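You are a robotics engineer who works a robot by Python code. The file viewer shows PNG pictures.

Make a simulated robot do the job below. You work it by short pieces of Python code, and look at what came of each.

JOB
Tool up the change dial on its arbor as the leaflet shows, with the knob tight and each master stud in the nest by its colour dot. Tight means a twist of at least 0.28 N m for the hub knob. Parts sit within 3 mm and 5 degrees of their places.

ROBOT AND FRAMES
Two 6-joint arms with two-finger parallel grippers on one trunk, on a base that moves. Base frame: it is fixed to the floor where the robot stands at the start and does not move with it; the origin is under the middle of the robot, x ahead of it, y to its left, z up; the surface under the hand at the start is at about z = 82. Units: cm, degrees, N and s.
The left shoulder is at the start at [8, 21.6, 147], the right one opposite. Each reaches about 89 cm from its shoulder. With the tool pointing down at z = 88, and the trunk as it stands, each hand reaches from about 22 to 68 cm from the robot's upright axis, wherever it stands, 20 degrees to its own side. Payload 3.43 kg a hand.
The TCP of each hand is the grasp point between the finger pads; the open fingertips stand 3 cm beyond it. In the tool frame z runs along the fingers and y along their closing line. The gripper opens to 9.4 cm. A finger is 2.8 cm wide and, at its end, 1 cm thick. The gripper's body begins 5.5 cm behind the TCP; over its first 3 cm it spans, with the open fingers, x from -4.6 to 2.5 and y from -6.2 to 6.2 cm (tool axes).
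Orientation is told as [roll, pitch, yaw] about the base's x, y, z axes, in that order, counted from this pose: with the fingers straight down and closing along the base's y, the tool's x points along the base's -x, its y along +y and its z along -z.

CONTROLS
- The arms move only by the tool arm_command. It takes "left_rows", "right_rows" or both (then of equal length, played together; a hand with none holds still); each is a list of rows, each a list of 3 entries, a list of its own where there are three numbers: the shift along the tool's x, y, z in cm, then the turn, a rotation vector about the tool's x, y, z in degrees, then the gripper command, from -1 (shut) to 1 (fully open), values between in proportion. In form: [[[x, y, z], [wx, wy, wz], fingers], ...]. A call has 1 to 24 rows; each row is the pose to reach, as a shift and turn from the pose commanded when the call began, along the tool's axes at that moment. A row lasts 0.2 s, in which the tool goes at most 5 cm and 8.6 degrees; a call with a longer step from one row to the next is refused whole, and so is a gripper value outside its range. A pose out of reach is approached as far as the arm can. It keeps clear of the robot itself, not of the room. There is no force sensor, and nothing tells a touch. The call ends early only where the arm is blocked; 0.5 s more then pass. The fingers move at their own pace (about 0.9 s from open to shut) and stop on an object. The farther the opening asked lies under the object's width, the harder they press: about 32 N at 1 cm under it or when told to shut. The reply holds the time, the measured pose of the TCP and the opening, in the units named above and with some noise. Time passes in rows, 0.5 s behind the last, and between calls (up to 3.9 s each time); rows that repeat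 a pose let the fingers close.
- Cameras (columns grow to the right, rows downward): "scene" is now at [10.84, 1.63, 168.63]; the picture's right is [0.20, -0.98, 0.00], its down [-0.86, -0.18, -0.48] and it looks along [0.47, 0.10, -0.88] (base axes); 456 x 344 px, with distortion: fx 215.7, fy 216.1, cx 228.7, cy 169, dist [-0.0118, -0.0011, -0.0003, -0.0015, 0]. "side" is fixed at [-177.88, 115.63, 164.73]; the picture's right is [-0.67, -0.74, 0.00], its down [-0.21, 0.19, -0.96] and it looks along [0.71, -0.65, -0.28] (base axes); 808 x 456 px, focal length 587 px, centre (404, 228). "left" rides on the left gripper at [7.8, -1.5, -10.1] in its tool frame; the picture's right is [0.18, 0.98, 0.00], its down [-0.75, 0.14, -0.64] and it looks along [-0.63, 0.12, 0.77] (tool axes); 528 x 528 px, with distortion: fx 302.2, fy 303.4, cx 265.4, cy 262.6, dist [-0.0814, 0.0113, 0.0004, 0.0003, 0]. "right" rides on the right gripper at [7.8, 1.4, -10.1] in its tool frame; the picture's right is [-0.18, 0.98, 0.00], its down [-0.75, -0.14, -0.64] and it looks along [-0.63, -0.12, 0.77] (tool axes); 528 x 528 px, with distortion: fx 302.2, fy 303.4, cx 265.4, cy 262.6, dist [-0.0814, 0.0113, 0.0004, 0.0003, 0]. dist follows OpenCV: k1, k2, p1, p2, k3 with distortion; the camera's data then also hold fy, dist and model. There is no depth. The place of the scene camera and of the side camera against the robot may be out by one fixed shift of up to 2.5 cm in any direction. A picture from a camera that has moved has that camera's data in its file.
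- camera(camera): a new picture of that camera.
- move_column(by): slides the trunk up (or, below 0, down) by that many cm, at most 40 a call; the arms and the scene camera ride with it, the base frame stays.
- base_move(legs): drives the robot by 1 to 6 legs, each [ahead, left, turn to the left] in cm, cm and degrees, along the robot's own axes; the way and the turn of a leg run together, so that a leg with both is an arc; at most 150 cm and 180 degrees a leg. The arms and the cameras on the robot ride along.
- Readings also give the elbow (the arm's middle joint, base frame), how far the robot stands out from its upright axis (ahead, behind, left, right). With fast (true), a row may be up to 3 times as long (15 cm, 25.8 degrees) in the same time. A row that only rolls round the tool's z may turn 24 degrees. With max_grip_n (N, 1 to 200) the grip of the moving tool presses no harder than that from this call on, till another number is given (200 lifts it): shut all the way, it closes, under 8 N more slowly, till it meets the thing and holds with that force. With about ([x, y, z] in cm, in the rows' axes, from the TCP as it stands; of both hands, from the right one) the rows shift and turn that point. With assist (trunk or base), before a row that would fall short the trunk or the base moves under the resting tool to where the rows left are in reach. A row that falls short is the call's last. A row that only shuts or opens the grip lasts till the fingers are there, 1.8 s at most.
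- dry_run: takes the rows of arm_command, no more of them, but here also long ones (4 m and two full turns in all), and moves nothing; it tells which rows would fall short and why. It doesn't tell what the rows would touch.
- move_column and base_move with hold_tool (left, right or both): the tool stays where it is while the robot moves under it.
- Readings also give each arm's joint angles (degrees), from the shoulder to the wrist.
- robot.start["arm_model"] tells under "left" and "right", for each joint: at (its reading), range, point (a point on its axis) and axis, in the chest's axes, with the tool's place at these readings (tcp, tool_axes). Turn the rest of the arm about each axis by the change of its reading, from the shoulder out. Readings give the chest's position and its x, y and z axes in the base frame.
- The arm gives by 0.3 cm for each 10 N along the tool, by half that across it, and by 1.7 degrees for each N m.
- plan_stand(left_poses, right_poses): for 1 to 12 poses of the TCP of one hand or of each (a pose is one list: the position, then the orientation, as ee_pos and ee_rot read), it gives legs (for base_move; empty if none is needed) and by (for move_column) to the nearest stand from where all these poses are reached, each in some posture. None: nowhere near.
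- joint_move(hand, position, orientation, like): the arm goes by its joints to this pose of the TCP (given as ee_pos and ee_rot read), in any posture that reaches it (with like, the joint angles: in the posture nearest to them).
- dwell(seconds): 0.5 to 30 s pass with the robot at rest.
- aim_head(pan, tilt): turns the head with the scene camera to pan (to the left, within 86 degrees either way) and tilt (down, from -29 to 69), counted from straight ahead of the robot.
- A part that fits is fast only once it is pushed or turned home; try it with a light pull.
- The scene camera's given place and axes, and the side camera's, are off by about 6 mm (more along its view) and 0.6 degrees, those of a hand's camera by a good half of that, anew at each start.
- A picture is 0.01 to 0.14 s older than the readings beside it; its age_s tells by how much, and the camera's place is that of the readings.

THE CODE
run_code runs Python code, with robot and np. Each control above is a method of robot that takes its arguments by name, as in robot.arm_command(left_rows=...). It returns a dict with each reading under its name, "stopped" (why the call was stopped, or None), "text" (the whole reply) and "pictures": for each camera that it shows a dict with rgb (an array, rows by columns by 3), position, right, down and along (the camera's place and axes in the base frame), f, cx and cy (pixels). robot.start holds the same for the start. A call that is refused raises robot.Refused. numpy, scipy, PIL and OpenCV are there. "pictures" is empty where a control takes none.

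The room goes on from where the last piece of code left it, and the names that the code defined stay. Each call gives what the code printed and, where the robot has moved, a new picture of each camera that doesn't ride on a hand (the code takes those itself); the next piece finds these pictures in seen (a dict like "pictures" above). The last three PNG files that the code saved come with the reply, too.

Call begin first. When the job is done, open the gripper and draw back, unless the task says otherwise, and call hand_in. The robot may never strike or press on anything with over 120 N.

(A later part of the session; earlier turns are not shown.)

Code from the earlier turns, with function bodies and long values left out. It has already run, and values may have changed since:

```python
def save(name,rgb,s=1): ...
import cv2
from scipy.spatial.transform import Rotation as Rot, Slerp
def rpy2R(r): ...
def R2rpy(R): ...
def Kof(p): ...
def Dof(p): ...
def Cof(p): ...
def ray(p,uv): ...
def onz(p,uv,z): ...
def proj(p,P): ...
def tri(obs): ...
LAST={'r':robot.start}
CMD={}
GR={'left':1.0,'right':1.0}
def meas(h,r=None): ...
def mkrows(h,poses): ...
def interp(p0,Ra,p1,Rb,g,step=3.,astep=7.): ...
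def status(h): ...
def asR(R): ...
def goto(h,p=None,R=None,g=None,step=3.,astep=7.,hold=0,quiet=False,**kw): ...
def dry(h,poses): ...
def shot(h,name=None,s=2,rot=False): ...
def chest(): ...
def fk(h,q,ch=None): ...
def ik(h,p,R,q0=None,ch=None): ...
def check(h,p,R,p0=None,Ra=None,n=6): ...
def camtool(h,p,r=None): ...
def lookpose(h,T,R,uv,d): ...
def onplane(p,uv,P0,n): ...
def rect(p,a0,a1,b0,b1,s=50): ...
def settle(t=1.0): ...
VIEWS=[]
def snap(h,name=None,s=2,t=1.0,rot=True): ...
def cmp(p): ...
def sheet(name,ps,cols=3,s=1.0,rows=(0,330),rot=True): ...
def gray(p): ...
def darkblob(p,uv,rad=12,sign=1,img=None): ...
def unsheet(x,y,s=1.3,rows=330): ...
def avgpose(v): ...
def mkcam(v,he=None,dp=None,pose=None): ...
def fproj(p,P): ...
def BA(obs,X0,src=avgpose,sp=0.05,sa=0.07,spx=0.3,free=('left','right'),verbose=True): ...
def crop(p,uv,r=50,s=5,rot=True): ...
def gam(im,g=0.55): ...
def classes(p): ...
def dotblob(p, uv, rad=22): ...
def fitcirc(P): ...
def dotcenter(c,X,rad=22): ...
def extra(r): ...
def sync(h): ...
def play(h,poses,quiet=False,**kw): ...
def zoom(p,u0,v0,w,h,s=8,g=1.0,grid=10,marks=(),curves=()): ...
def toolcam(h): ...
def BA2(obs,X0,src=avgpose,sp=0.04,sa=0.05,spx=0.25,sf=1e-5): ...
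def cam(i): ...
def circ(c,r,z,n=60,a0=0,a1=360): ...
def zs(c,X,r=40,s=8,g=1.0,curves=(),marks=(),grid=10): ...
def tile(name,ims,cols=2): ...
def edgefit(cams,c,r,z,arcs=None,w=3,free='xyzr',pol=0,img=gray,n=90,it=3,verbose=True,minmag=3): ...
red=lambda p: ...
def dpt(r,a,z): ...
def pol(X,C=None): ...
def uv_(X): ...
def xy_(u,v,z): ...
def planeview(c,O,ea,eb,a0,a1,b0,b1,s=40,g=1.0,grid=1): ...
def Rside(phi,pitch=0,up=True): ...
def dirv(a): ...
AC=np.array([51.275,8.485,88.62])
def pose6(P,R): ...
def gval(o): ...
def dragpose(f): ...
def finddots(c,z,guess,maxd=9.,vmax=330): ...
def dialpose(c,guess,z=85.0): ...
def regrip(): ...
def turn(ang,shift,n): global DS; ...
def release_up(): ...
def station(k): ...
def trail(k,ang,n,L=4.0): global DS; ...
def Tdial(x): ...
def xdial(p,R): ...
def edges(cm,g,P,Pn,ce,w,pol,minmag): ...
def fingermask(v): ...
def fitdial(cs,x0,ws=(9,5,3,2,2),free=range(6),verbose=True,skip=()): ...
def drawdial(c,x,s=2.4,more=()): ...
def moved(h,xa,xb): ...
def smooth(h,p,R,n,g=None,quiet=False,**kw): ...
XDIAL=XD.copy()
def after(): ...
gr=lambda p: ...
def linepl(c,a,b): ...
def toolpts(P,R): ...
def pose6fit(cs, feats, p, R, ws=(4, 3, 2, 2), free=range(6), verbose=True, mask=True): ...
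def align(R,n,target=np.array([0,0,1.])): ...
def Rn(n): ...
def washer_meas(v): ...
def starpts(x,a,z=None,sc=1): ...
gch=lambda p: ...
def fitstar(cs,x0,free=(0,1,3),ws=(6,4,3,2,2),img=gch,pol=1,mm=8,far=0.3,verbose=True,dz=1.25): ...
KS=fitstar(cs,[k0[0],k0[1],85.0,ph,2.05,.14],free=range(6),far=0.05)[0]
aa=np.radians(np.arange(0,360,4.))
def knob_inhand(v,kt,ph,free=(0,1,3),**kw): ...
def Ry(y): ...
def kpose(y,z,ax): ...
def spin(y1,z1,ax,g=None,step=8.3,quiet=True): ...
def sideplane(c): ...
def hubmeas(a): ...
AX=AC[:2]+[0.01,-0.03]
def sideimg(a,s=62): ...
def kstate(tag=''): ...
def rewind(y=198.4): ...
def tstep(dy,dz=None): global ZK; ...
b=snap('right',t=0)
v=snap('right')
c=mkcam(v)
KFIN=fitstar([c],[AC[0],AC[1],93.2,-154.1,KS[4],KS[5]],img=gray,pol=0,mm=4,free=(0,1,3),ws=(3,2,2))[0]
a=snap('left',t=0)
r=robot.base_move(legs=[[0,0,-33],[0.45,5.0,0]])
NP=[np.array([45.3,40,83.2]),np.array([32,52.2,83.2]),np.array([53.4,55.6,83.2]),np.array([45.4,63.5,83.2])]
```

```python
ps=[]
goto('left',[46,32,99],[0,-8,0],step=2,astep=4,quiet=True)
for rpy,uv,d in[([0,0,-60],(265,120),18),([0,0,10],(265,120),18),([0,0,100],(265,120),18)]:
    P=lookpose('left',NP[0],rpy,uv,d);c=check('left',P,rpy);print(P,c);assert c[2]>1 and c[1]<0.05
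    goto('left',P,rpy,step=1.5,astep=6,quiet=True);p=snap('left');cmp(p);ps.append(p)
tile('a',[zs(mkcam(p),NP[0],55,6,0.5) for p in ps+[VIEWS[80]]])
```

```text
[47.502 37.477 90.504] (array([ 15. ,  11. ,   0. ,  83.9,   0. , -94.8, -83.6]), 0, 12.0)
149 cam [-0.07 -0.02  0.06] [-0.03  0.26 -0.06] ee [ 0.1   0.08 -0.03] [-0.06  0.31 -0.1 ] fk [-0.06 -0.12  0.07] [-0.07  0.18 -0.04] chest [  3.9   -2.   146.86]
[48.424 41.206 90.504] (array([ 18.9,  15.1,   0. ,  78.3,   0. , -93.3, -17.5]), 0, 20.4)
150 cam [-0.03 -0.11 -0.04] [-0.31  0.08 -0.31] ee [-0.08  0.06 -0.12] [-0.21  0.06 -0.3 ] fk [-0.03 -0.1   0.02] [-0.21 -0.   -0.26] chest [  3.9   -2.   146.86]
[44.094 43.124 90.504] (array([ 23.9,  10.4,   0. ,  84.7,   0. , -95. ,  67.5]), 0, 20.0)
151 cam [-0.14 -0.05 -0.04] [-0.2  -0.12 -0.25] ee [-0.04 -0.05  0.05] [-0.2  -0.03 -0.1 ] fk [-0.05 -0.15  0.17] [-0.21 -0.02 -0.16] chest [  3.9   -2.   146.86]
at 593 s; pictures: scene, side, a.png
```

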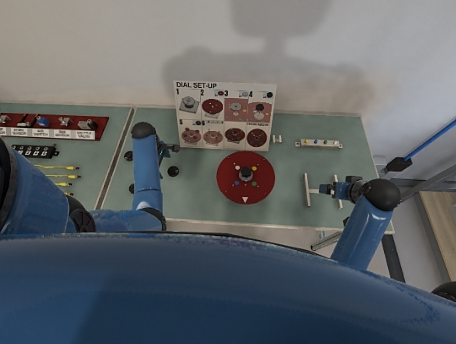

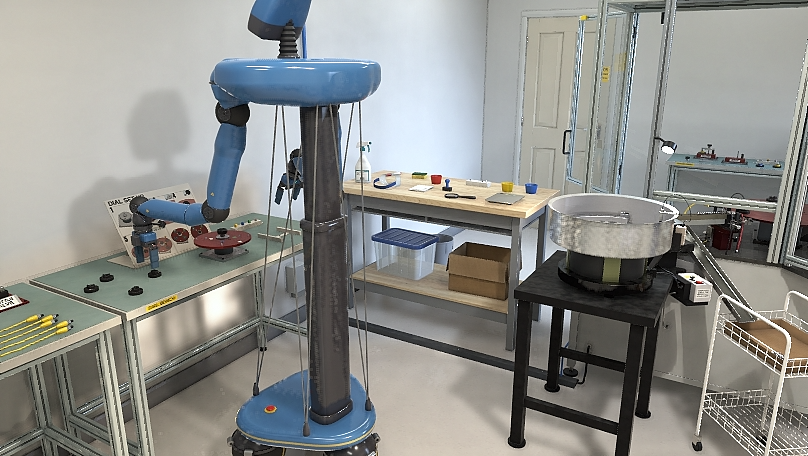

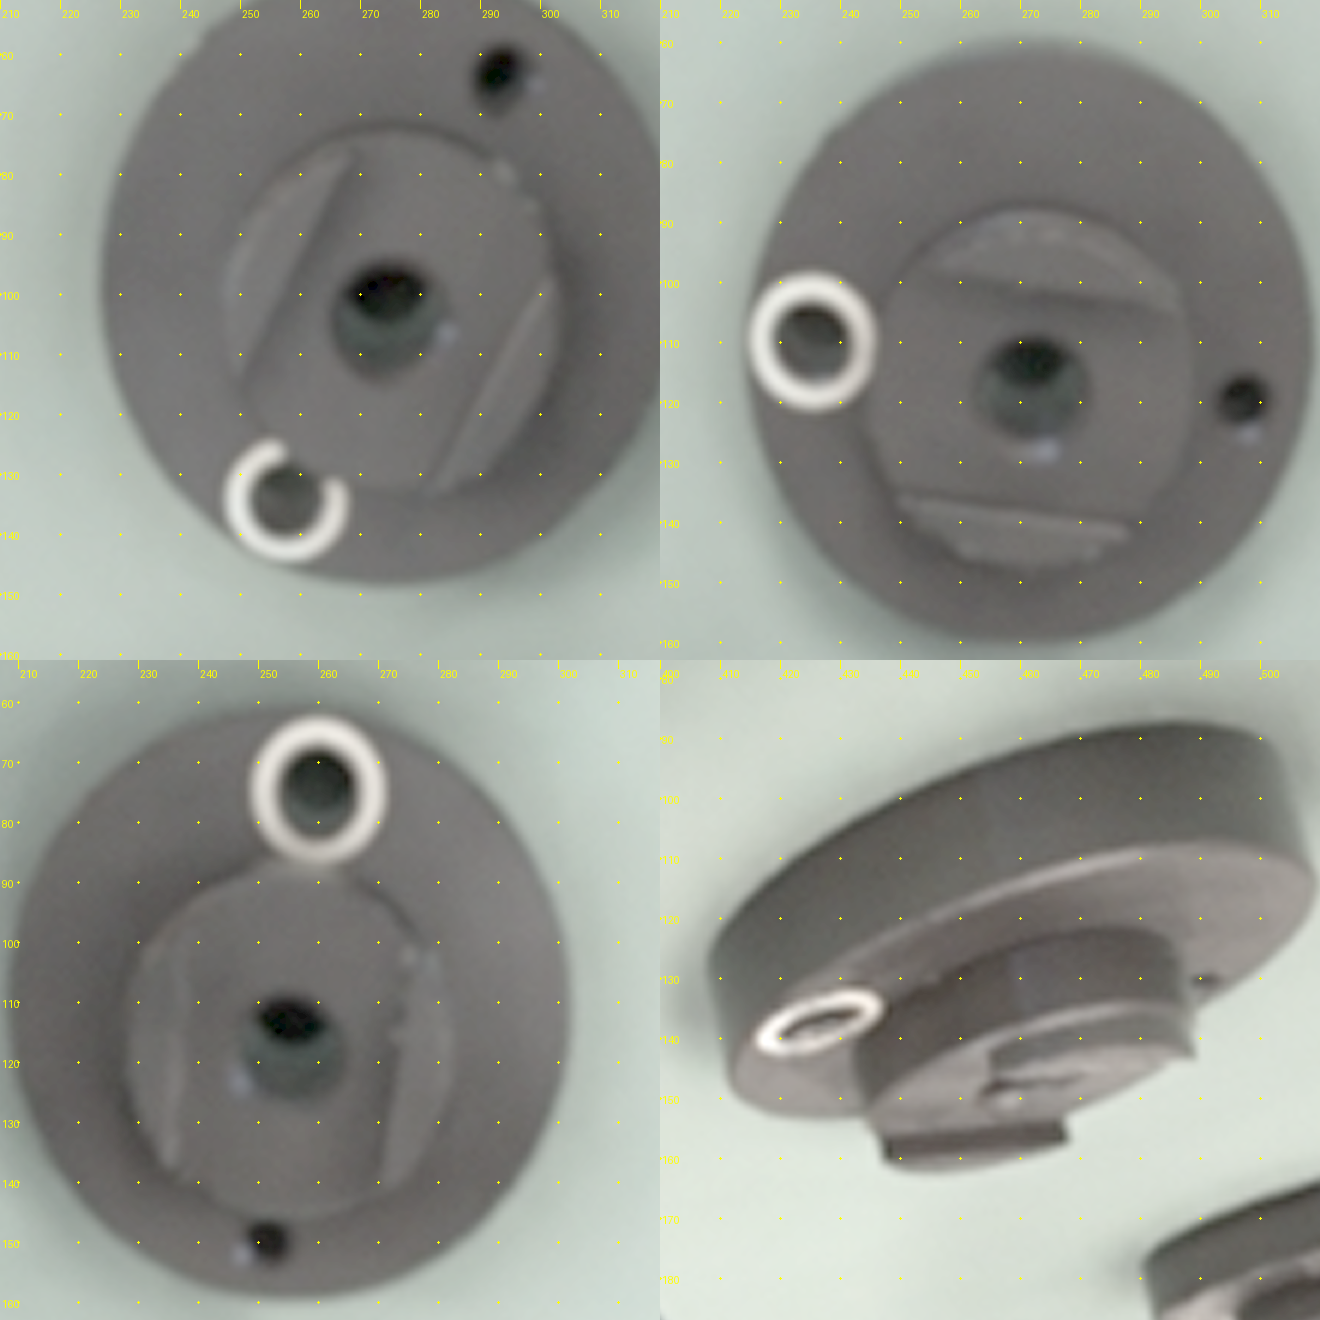

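```python
cs=[cam(i) for i in(149,150,151,80)];cs2=cs+[cam(i) for i in(11,12,13,14)]
rg=tri([(cs[0],(257.5,134)),(cs[1],(235.3,109.7)),(cs[2],(260,74.6)),(cs[3],(426.5,137.3))]);print(rg)
RG=edgefit(cs[1:3]+cs2[4:],rg[0],.55,rg[0][2],w=1.5,pol=-1,it=4,minmag=15)
RI=edgefit(cs[1:3]+cs2[4:],RG,.35,RG[2],w=1.5,pol=1,it=4,minmag=15,free='r')
sh=tri([(cs[0],(293.3,64.3)),(cs[1],(307.2,119.7)),(cs[2],(251.3,149.8)),(cs[3],(492,130.7))]);print(sh,np.linalg.norm(sh[0]-rg[0]))
ch=tri([(cs[0],(274.3,104)),(cs[1],(272.3,118)),(cs[2],(256,117.5)),(cs[3],(462,147.8))]);print(ch)
NB=edgefit(cs2,(rg[0]+sh[0])/2,2.5,82.05,arcs=(0,60),w=3,pol=1,it=4,minmag=8,img=gch)
NT=edgefit(cs2,NB,2.5,83.05,arcs=(120,180),w=3,pol=1,it=4,minmag=8,img=gch)
print('mid',(rg[0]+sh[0])/2,np.linalg.norm(RG[:2]-NT[:2]),np.linalg.norm(sh[0][:2]-NT[:2]))
n0=(NB+NT)/2
tile('a',[zs(c,[n0[0],n0[1],83.2],58,5.6,0.5,curves=[circ(n0,2.5,82.05),circ(n0,2.5,RG[2]-.05),circ(RG,RG[3],RG[2],16),circ(sh[0],.25,RG[2],10),circ(n0,1.35,ch[0][2],30),circ(n0,1.35,ch[0][2]+.3,30),circ(n0,.48,ch[0][2],16)],grid=0) for c in (cs[1],cs[3],cs2[-1],cs[2])])
```

```text
(array([45.922, 38.612, 83.163]), [array([-0.6,  0.7]), array([0.2, 0.4]), array([-0.4,  0.4]), array([ 0.4, -0.5])])
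circle [45.908 38.612 83.286  0.536] n 511 med 0.27
circle [45.908 38.612 83.286  0.351] n 515 med 0.26
(array([45.051, 42.336, 83.166]), [array([-0.8, -0.2]), array([0.5, 0.3]), array([0.2, 0.8]), array([-1.6,  0.2])]) 3.824579360823021
(array([45.469, 40.45 , 83.969]), [array([-0.9,  0.9]), array([-0.4,  0.4]), array([-0.6,  1.2]), array([ 0.4, -0.6])])
circle [45.51  40.493 82.111  2.479] n 240 med 0.35
circle [45.518 40.472 83.22   2.439] n 208 med 0.24
mid [45.486 40.474 83.165] 1.9004000973112498 1.9222370925901588
at 593 s; pictures: a.png
```

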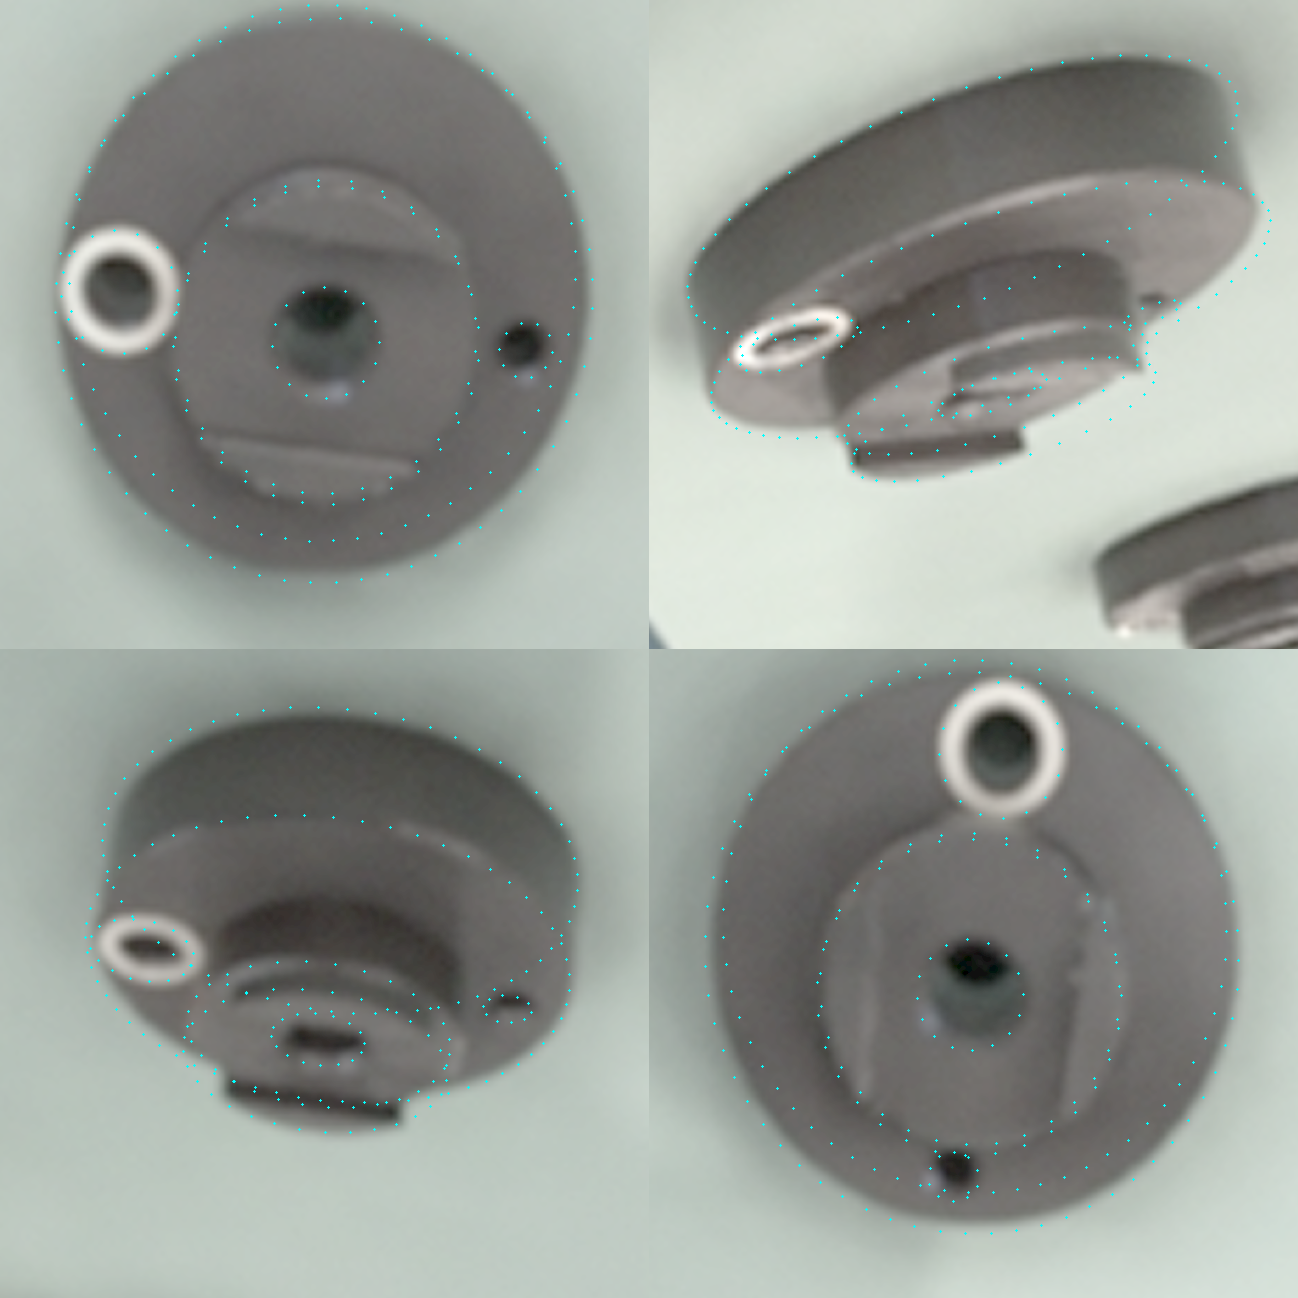

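```python
ZB=82.03
def NF(img,pl,mm): return [((0,0,.07),2.48,72,img,pl,mm,(.25,1)),((0,0,1.17),2.45,72,img,pl,mm,(-1,-.1)),((1.9,0,1.23),.536,24,gray,-1,15,None),((1.9,0,1.23),.35,16,gray,1,15,None)]
def Rz(a): return Rot.from_euler('z',a,degrees=True).as_matrix()
def yawof(R): return float(np.degrees(np.arctan2(R[1,0],R[0,0])))
def drawnest(c,p,R,r=60,s=5.3):
    cv=[circ([0,0],2.48,.07,50),circ([0,0],2.45,1.17,50),circ([1.9,0],.536,1.23,14),circ([-1.9,0],.25,1.2,8),circ([0,0],.45,1.97,12)]
    return zs(c,p+R@[0,0,1],r,s,0.55,curves=[k@R.T+p for k in cv],grid=0)[::-1,::-1]
NEST=[]
for i,cc,rr in[(30,(418,215),(447,222)),(30,(115,369),(119,329)),(30,(259,57),(275,48)),(33,(801,531),(784,553))]:
    c=cam(i);p=onz(c,unsheet(*cc),84.0);q=onz(c,unsheet(*rr),83.25);a=np.degrees(np.arctan2(*(q-p)[1::-1]))
    NEST.append(pose6fit([c],NF(gch,1,8),[p[0],p[1],ZB],Rz(a),free=[0,1,5],ws=(4,3,2,2)))
print(pose6fit(cs2,NF(gch,1,8),*NEST[0],free=[0,1,2,5]))
def wrap(a): return (a+180)%360-180
def yawto(h,P,y1,g=None,step=2.,astep=7.,quiet=True):
    # move with an explicit, unwrapped yaw; tool vertical
    p0,Ra=CMD[h];y0=R2rpy(Ra)[2];q=LAST['r'][h+'_joint angles'];J=LAST['r']['robot x, y, heading'][2]
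    yest=J+(q[0]+q[6])*(1 if h=='left' else -1);y0=yest+wrap(y0-yest)
    s,e,m=ik(h,P,Ry(y1),q);s1=J+(s[0])*(1 if h=='left' else -1);y1=s1+wrap(y1-s1)
    assert abs(y1-s1)<168 and e<.05,(s,e,m,y1,s1)
    n=int(max(1,np.ceil(np.linalg.norm(P-p0)/step),np.ceil(abs(y1-y0)/astep)));g=GR[h] if g is None else g
    tilt=Rot.from_matrix(Ry(y0).T@Ra).as_rotvec()
    ps=[(p0+(P-p0)*i/n,Ry(y0+(y1-y0)*i/n)@Rot.from_rotvec(tilt*(1-i/n)).as_matrix(),g) for i in range(1,n+1)]
    for i in range(0,n,22): play(h,ps[i:i+22],quiet=quiet or i+22<n)
def picknest(i,sgn):
    p,R=NEST[i];y=yawof(R)-90*sgn   # sgn=+1: ring at tool +y
    yawto('left',np.array([p[0],p[1],max(90.5,CMD['left'][0][2])]),y,g=gval(7.2))
    goto('left',[p[0],p[1],88.6],step=1.2,quiet=True)
    v=snap('left');c=mkcam(v);p,R=pose6fit([c],NF(gch,1,8),p,R,free=[0,1,5],ws=(6,4,3,2,2));NEST[i]=(p,R)
    off=(CMD['left'][0]-c['tp'])*[1,1,0];print('off',off)
    goto('left',p+off*.6+[0,0,3.33],Ry(yawof(R)-90*sgn),g=gval(6.4),step=.7,hold=1,quiet=True)
    goto('left',g=gval(5.0),hold=2,quiet=True);goto('left',g=-1,hold=3)
    v0=snap('left');c0=mkcam(v0);p0,R_=pose6fit([c0],NF(gch,1,8),p,R,free=[0,1,5],ws=(4,3,2,2))
    IH=(c0['tR'].T@(p0-c0['tp']),c0['tR'].T@R_);print('in hand',IH[0],IH[1][:,0],IH[1][:,2])
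    goto('left',CMD['left'][0]+[0,0,3],step=.8,quiet=True)
    v=snap('left',t=.5);c=mkcam(v);p1,R1=pose6fit([c],NF(gch,1,8),c['tp']+c['tR']@IH[0],c['tR']@IH[1],free=[0,1,2,5],ws=(3,2,2),verbose=False)
    print('lifted ',c['tR'].T@(p1-c['tp']),(c['tR'].T@R1)[:,0],'open',v['open'])
    tile('a',[drawnest(c0,p0,R_),drawnest(c,p1,R1)])
    return IH
IH=picknest(0,-1)
```

```text
fit [45.564 40.5   82.03 ] normal [0. 0. 1.] yaw -78.05 n [25, 37, 22, 15] med 0.19
fit [32.452 52.291 82.03 ] normal [0. 0. 1.] yaw 41.79 n [23, 32, 20, 16] med 0.23
fit [53.721 55.82  82.03 ] normal [0. 0. 1.] yaw -19.79 n [27, 29, 11, 12] med 0.24
fit [45.887 63.489 82.03 ] normal [0. 0. 1.] yaw 167.92 n [28, 36, 24, 16] med 0.28
fit [45.516 40.483 82.029] normal [0. 0. 1.] yaw -77.89 n [12, 50, 20, 14, 16, 47, 24, 16, 15, 49, 24, 16, 27, 28, 24, 15, 26, 38, 24, 16, 27, 28, 24, 16, 22, 41, 24, 16, 26, 28, 24, 16] med 0.38
(array([45.516, 40.483, 82.029]), array([[ 0.21 ,  0.978,  0.   ],
       [-0.978,  0.21 ,  0.   ],
       [ 0.   ,  0.   ,  1.   ]]))
fit [45.515 40.459 82.03 ] normal [0. 0. 1.] yaw -77.63 n [22, 42, 24, 16] med 0.18
off [ 0.041  0.062 -0.   ]
left t 601.8 pos [45.55 40.39 85.26] rot [0.1, 0.2, 12.1] open 4.96 err [ 0.01  -0.106 -0.1  ] aerr [ 0.06  0.22 -0.27] q [19.7, 11.2, 0.0, 74.2, -0.2, -85.6, -16.0] stopped None
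fit [45.494 40.43  82.03 ] normal [0. 0. 1.] yaw -77.67 n [22, 25, 15, 13] med 0.19
in hand [-0.003 -0.01   3.22 ] [-0.003 -1.    -0.002] [ 0.004  0.002 -1.   ]
lifted  [-0.009 -0.003  3.237] [-0.006 -1.    -0.002] open 4.96
at 604 s; pictures: scene, side, a.png
```

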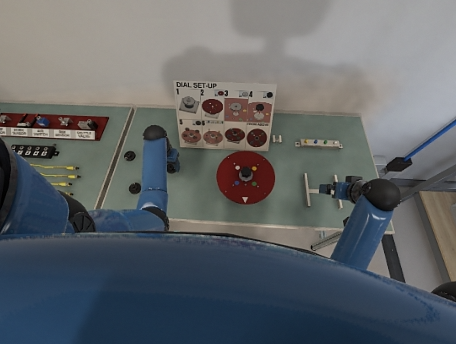

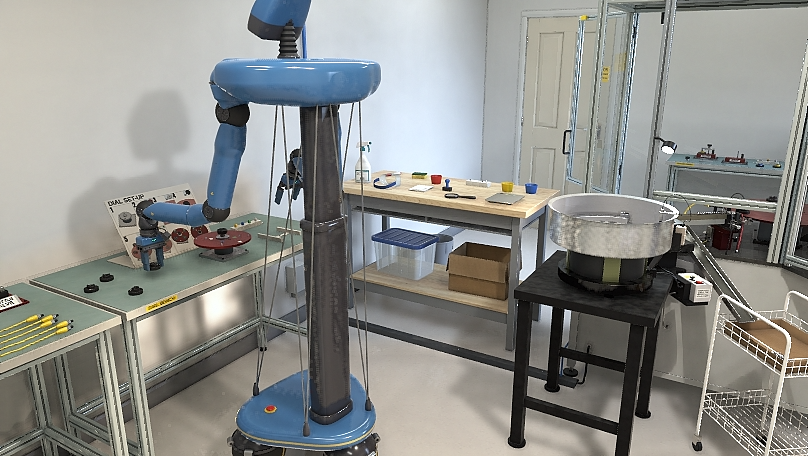

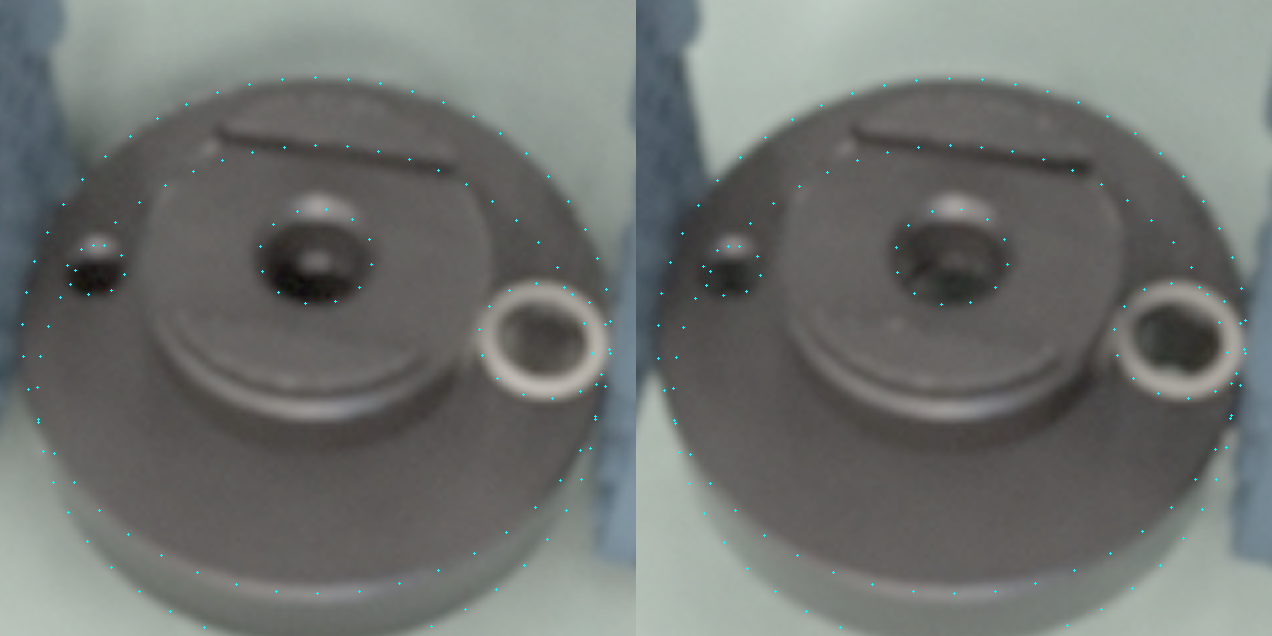

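```python
XDIAL=np.array([51.275,8.485,89.62,0,0,-28.05])
def dialfit1(c,**kw): return fitdial([c],XDIAL,ws=(5,3,2,2),**kw)
def nest_rel(v,k,IH,verbose=True):
    c=mkcam(v);xd=dialfit1(c,verbose=False,free=[0,1,2,5]);a=xd[5]-90*k
    T=xd[:3]+8.8*dirv(a)
    p=c['tp']+c['tR']@IH[0];R=c['tR']@IH[1]
    p1,R1=pose6fit([c],NF(red,1,8),p,R,free=[0,1,2,5],ws=(3,2,2),verbose=False)
    d=p-T;dy=wrap(yawof(R)-a-180)
    if verbose: print('dial',xd[[0,1,2,5]],'| rel',d,'yaw %.2f'%dy,'| refit',p1-T,'%.2f'%wrap(yawof(R1)-a-180),'| tilt',R[:2,2].round(3),'cmdz-z %.2f'%(CMD['left'][0][2]-c['tp'][2]))
    return d,dy,xd,c,(p1-T,wrap(yawof(R1)-a-180))
def correct(h,d,dy,dz,step=.4):
    P,R=CMD[h];goto(h,P+[-d[0],-d[1],dz],Rz(-dy)@R,step=step,hold=1,quiet=True)
def overstation(k,sgn,IH,zt=97.5):
    a=XDIAL[5]-90*k;T=XDIAL[:3]+8.8*dirv(a);y=a+180-90*sgn
    P=CMD['left'][0].copy();P[2]=zt;goto('left',P,step=1.5,quiet=True)
    yawto('left',np.array([T[0],T[1],zt]),y)
    goto('left',T+[0,0,2.2+IH[0][2]],step=1,quiet=True)
    v=snap('left');d,dy,xd,c,_=nest_rel(v,k,IH)
    correct('left',d,dy,1.3-d[2])
    v=snap('left');d,dy,xd,c,_=nest_rel(v,k,IH)
    p,R=Tdial(xd);save('a',drawdial(c,xd,more=[circ(p+r*dirv(xd[5]-90*j),.2,p[2]+.95,8) for j in range(4) for r in(6.9,10.69)]))
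    return d,dy
d,dy=overstation(3,-1,IH)
```

```text
dial [ 51.176   8.451  89.616 -28.081] | rel [-0.077 -0.084  2.253] yaw -0.01 | refit [-0.105 -0.062  2.322] -0.04 | tilt [0.    0.007] cmdz-z -0.05
dial [ 51.22    8.468  89.638 -28.03 ] | rel [0.093 0.073 1.237] yaw -0.06 | refit [0.09  0.085 1.276] -0.33 | tilt [0.    0.007] cmdz-z -0.01
at 613 s; pictures: scene, side, a.png
```

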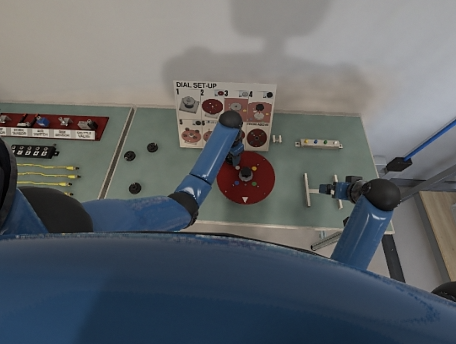

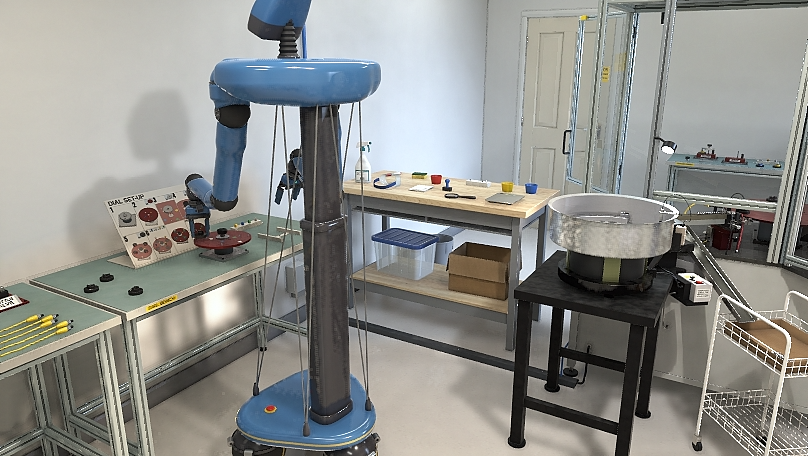

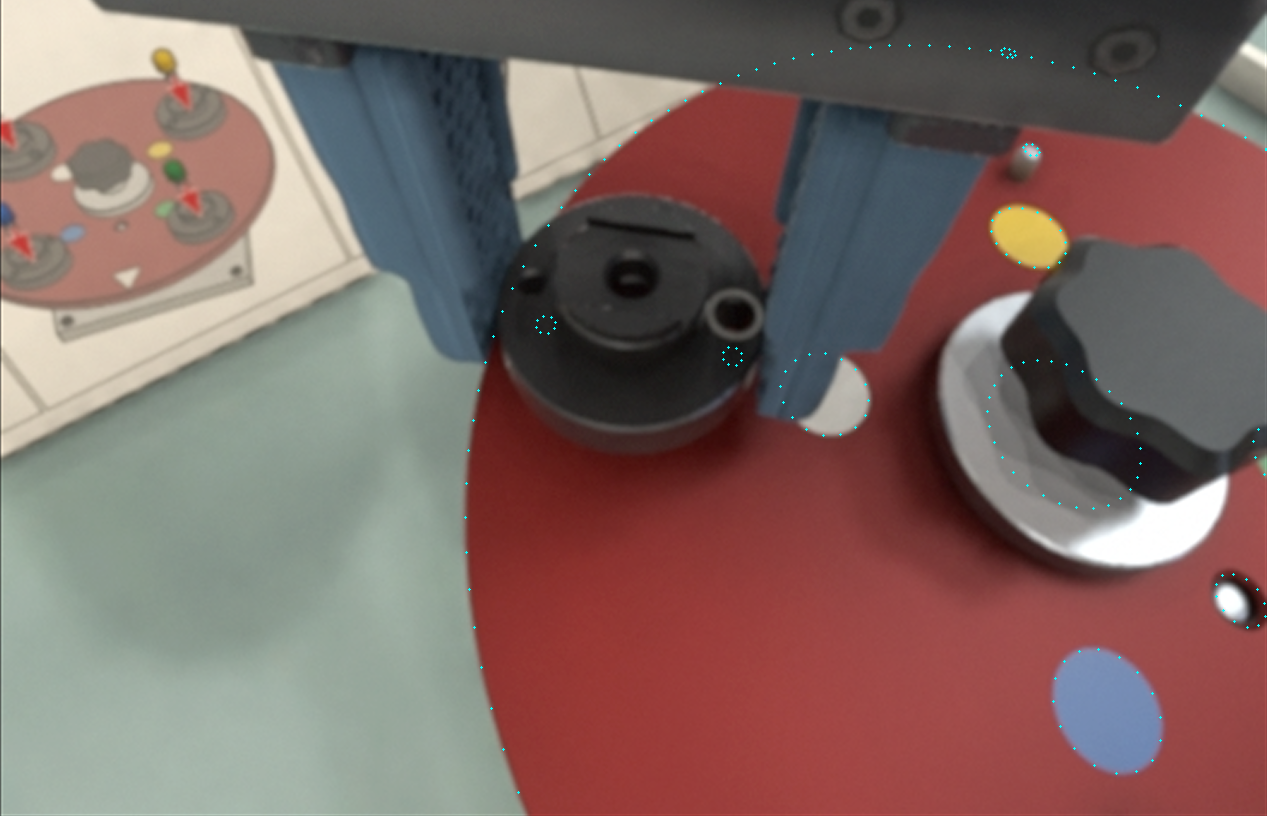

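```python
def trim(k,IH,d,dy,tol=0.06,zrel=1.2):
    for i in range(4):
        if np.linalg.norm(d[:2])<tol and abs(dy)<.5: break
        correct('left',d*.6,dy*.6,(zrel-d[2])*.6)
        v=snap('left');d,dy,xd,c,_=nest_rel(v,k,IH)
    return d,dy
def down(k,IH,dz):
    goto('left',CMD['left'][0]-[0,0,dz],step=.1,quiet=True)
    v=snap('left',t=.5);return nest_rel(v,k,IH)
d,dy=trim(3,IH,d,dy)
d,dy,xd,c,rf=down(3,IH,d[2]-0.6)
save('a',drawnest(c,c['tp']+c['tR']@IH[0],c['tR']@IH[1],70,6))
```

```text
dial [ 51.216   8.48   89.608 -28.038] | rel [0.024 0.043 1.23 ] yaw -0.03 | refit [0.021 0.054 1.273] -0.41 | tilt [-0.001  0.007] cmdz-z 0.01
dial [ 51.248   8.443  89.618 -28.056] | rel [0.04  0.01  0.733] yaw -0.06 | refit [0.039 0.018 0.76 ] -0.29 | tilt [-0.001  0.01 ] cmdz-z -0.14
at 617 s; pictures: scene, side, a.png
```

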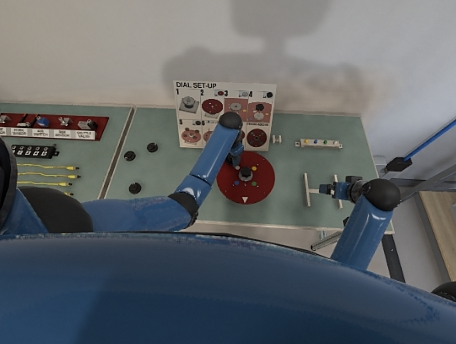

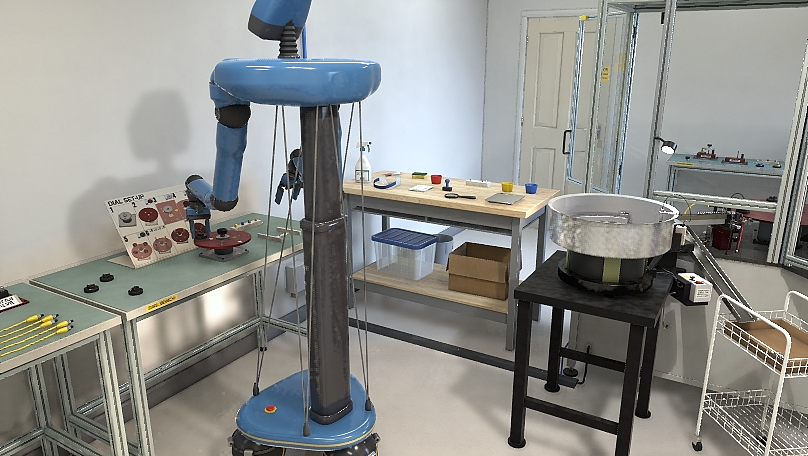

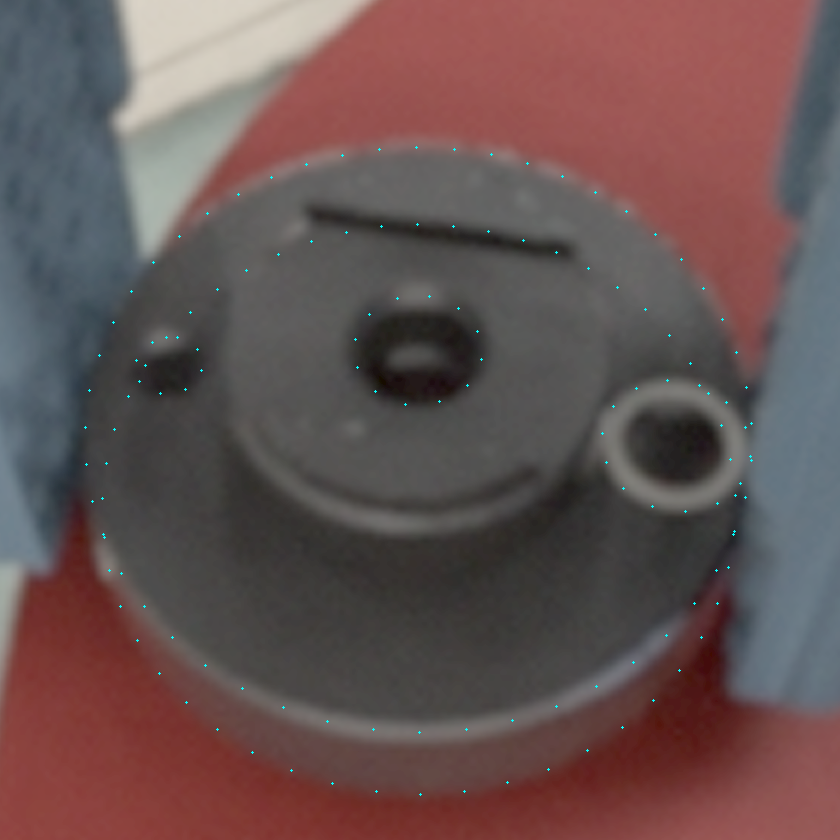

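```python
d,dy,xd,c,rf=down(3,IH,0.3)
if CMD['left'][0][2]-c['tp'][2]>-0.35:
    d,dy,xd,c,rf=down(3,IH,0.3)
if CMD['left'][0][2]-c['tp'][2]>-0.35:
    d,dy,xd,c,rf=down(3,IH,0.25)
save('a',drawnest(c,c['tp']+c['tR']@IH[0],c['tR']@IH[1],70,6))
```

```text
dial [ 51.222   8.428  89.613 -28.022] | rel [ 0.007 -0.015  0.341] yaw -0.05 | refit [-0.033  0.016  0.436] -0.26 | tilt [0.    0.009] cmdz-z -0.04
dial [ 51.212   8.44   89.583 -28.036] | rel [ 0.015 -0.024  0.03 ] yaw -0.05 | refit [-0.    -0.011  0.085] -0.41 | tilt [0.    0.009] cmdz-z 0.00
dial [ 51.252   8.482  89.595 -28.075] | rel [ 0.007 -0.019  0.012] yaw 0.01 | refit [-0.009 -0.002  0.077] -0.48 | tilt [-0.001  0.003] cmdz-z -0.24
at 621 s; pictures: scene, side, a.png
```

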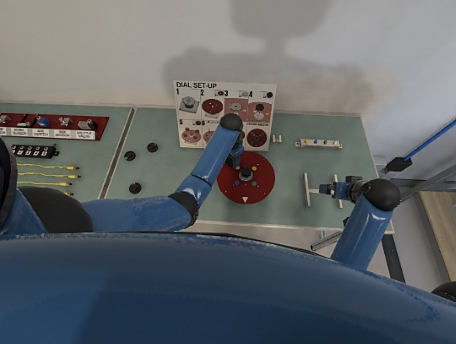

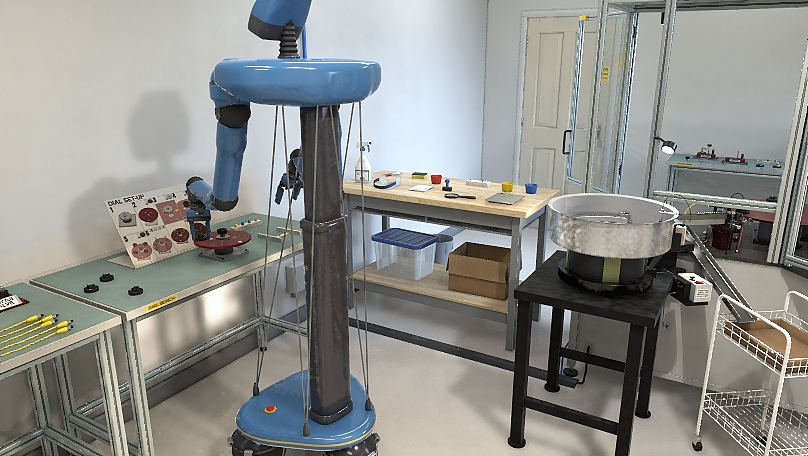

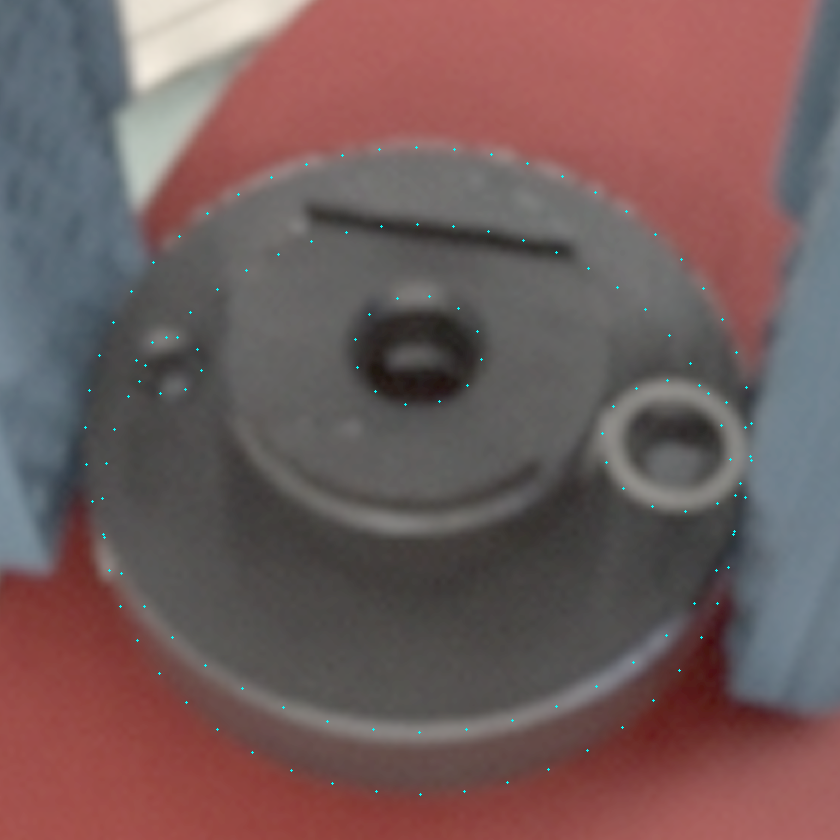

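```python
def letgo(zt=98.5):
    goto('left',CMD['left'][0]+[0,0,.18],quiet=True)
    goto('left',g=gval(6.2),hold=3,quiet=True)
    P=CMD['left'][0].copy();goto('left',P+[0,0,2.5],step=.8,quiet=True);P[2]=zt;goto('left',P,step=1.5,quiet=True)
letgo()
IH=picknest(1,+1)
import shutil;shutil.copy('a.png','b.png')
d,dy=overstation(0,+1,IH,98.6)
d,dy=trim(0,IH,d,dy)
```

```text
fit [32.456 52.228 82.03 ] normal [0. 0. 1.] yaw 42.33 n [23, 40, 21, 16] med 0.17
off [ 0.052 -0.002 -0.   ]
left t 636.5 pos [32.46 52.2  85.33] rot [0.0, -0.2, -47.5] open 4.95 err [-0.027 -0.026 -0.03 ] aerr [-0.15 -0.13  0.17] q [44.6, 7.1, 0.0, 79.6, 0.1, -86.8, -100.7] stopped None
fit [32.402 52.217 82.03 ] normal [0. 0. 1.] yaw 42.22 n [21, 25, 9, 9] med 0.13
in hand [-0.002 -0.005  3.266] [-0.004  1.    -0.001] [-0.002 -0.001 -1.   ]
lifted  [-0.012 -0.003  3.294] [-0.007  1.    -0.001] open 4.95
dial [ 51.238   8.46   89.639 -28.048] | rel [0.016 0.053 2.141] yaw -0.19 | refit [0.021 0.048 2.175] 0.30 | tilt [0.006 0.001] cmdz-z 0.04
dial [ 51.212   8.468  89.643 -27.956] | rel [-0.007  0.005  1.321] yaw -0.31 | refit [0.008 0.028 1.325] 0.47 | tilt [0.006 0.001] cmdz-z 0.01
at 652 s; pictures: scene, side, b.png, a.png
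```

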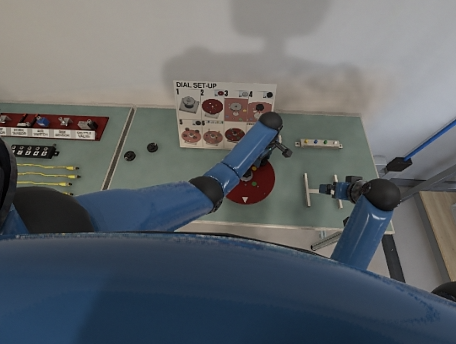

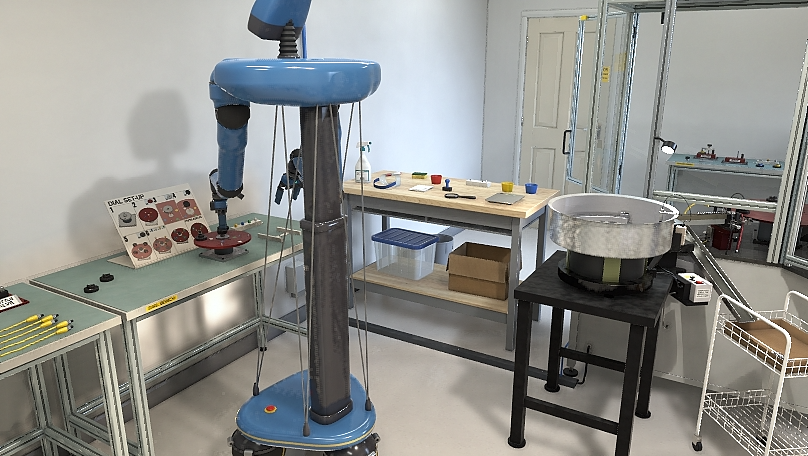

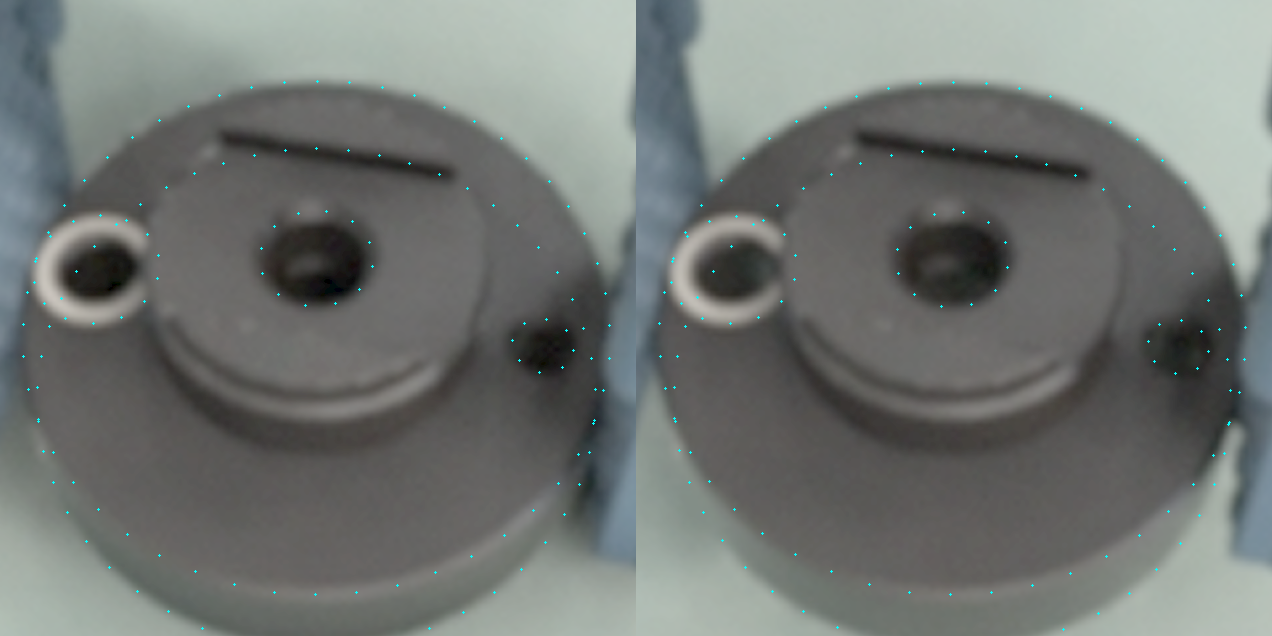

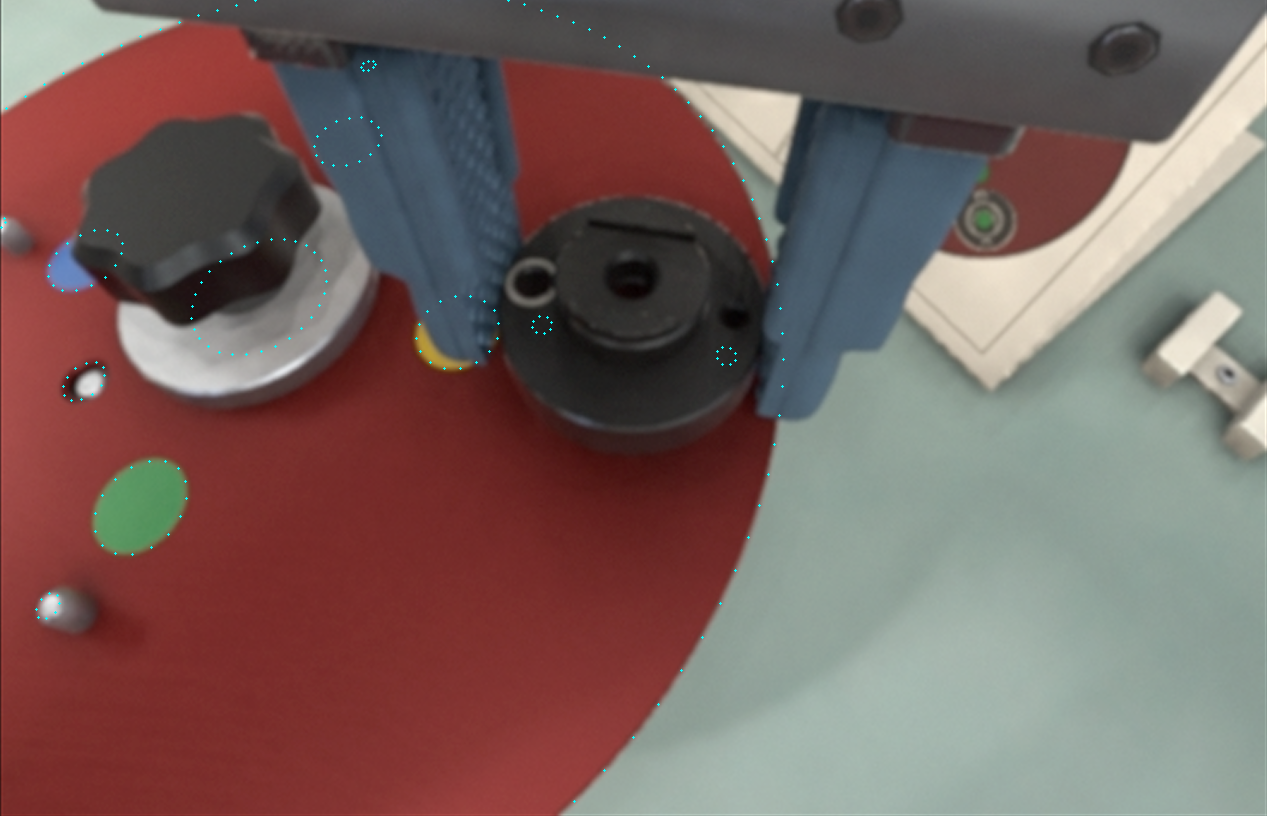

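```python
def seat(k,IH,d):
    d,dy,xd,c,rf=down(k,IH,d[2]-0.62)
    for i in range(5):
        push=c['tp'][2]-CMD['left'][0][2]
        if push>0.33 or (d[2]<0.09 and push>0.17): break
        d,dy,xd,c,rf=down(k,IH,0.3 if d[2]>0.15 else 0.22)
    save('a',drawnest(c,c['tp']+c['tR']@IH[0],c['tR']@IH[1],70,6))
    return d[2]<0.1 and rf[0][2]<0.17
ok=seat(0,IH,d);print(ok)
```

```text
dial [ 51.271   8.475  89.646 -27.97 ] | rel [ 0.005 -0.03   0.613] yaw -0.30 | refit [ 0.012 -0.051  0.675] 0.24 | tilt [0.005 0.001] cmdz-z 0.02
dial [ 51.25    8.457  89.687 -27.955] | rel [-0.002 -0.003  0.28 ] yaw -0.30 | refit [0.01  0.009 0.298] 0.46 | tilt [0.006 0.001] cmdz-z 0.01
dial [ 51.22    8.44   89.636 -27.913] | rel [ 0.    -0.014  0.056] yaw -0.30 | refit [ 0.008 -0.032  0.11 ] 0.27 | tilt [0.007 0.001] cmdz-z -0.01
dial [ 51.283   8.458  89.661 -27.978] | rel [ 0.003 -0.002 -0.019] yaw -0.27 | refit [ 0.002 -0.021  0.038] 0.15 | tilt [0.002 0.001] cmdz-z -0.18
True
at 658 s; pictures: scene, side, a.png
```

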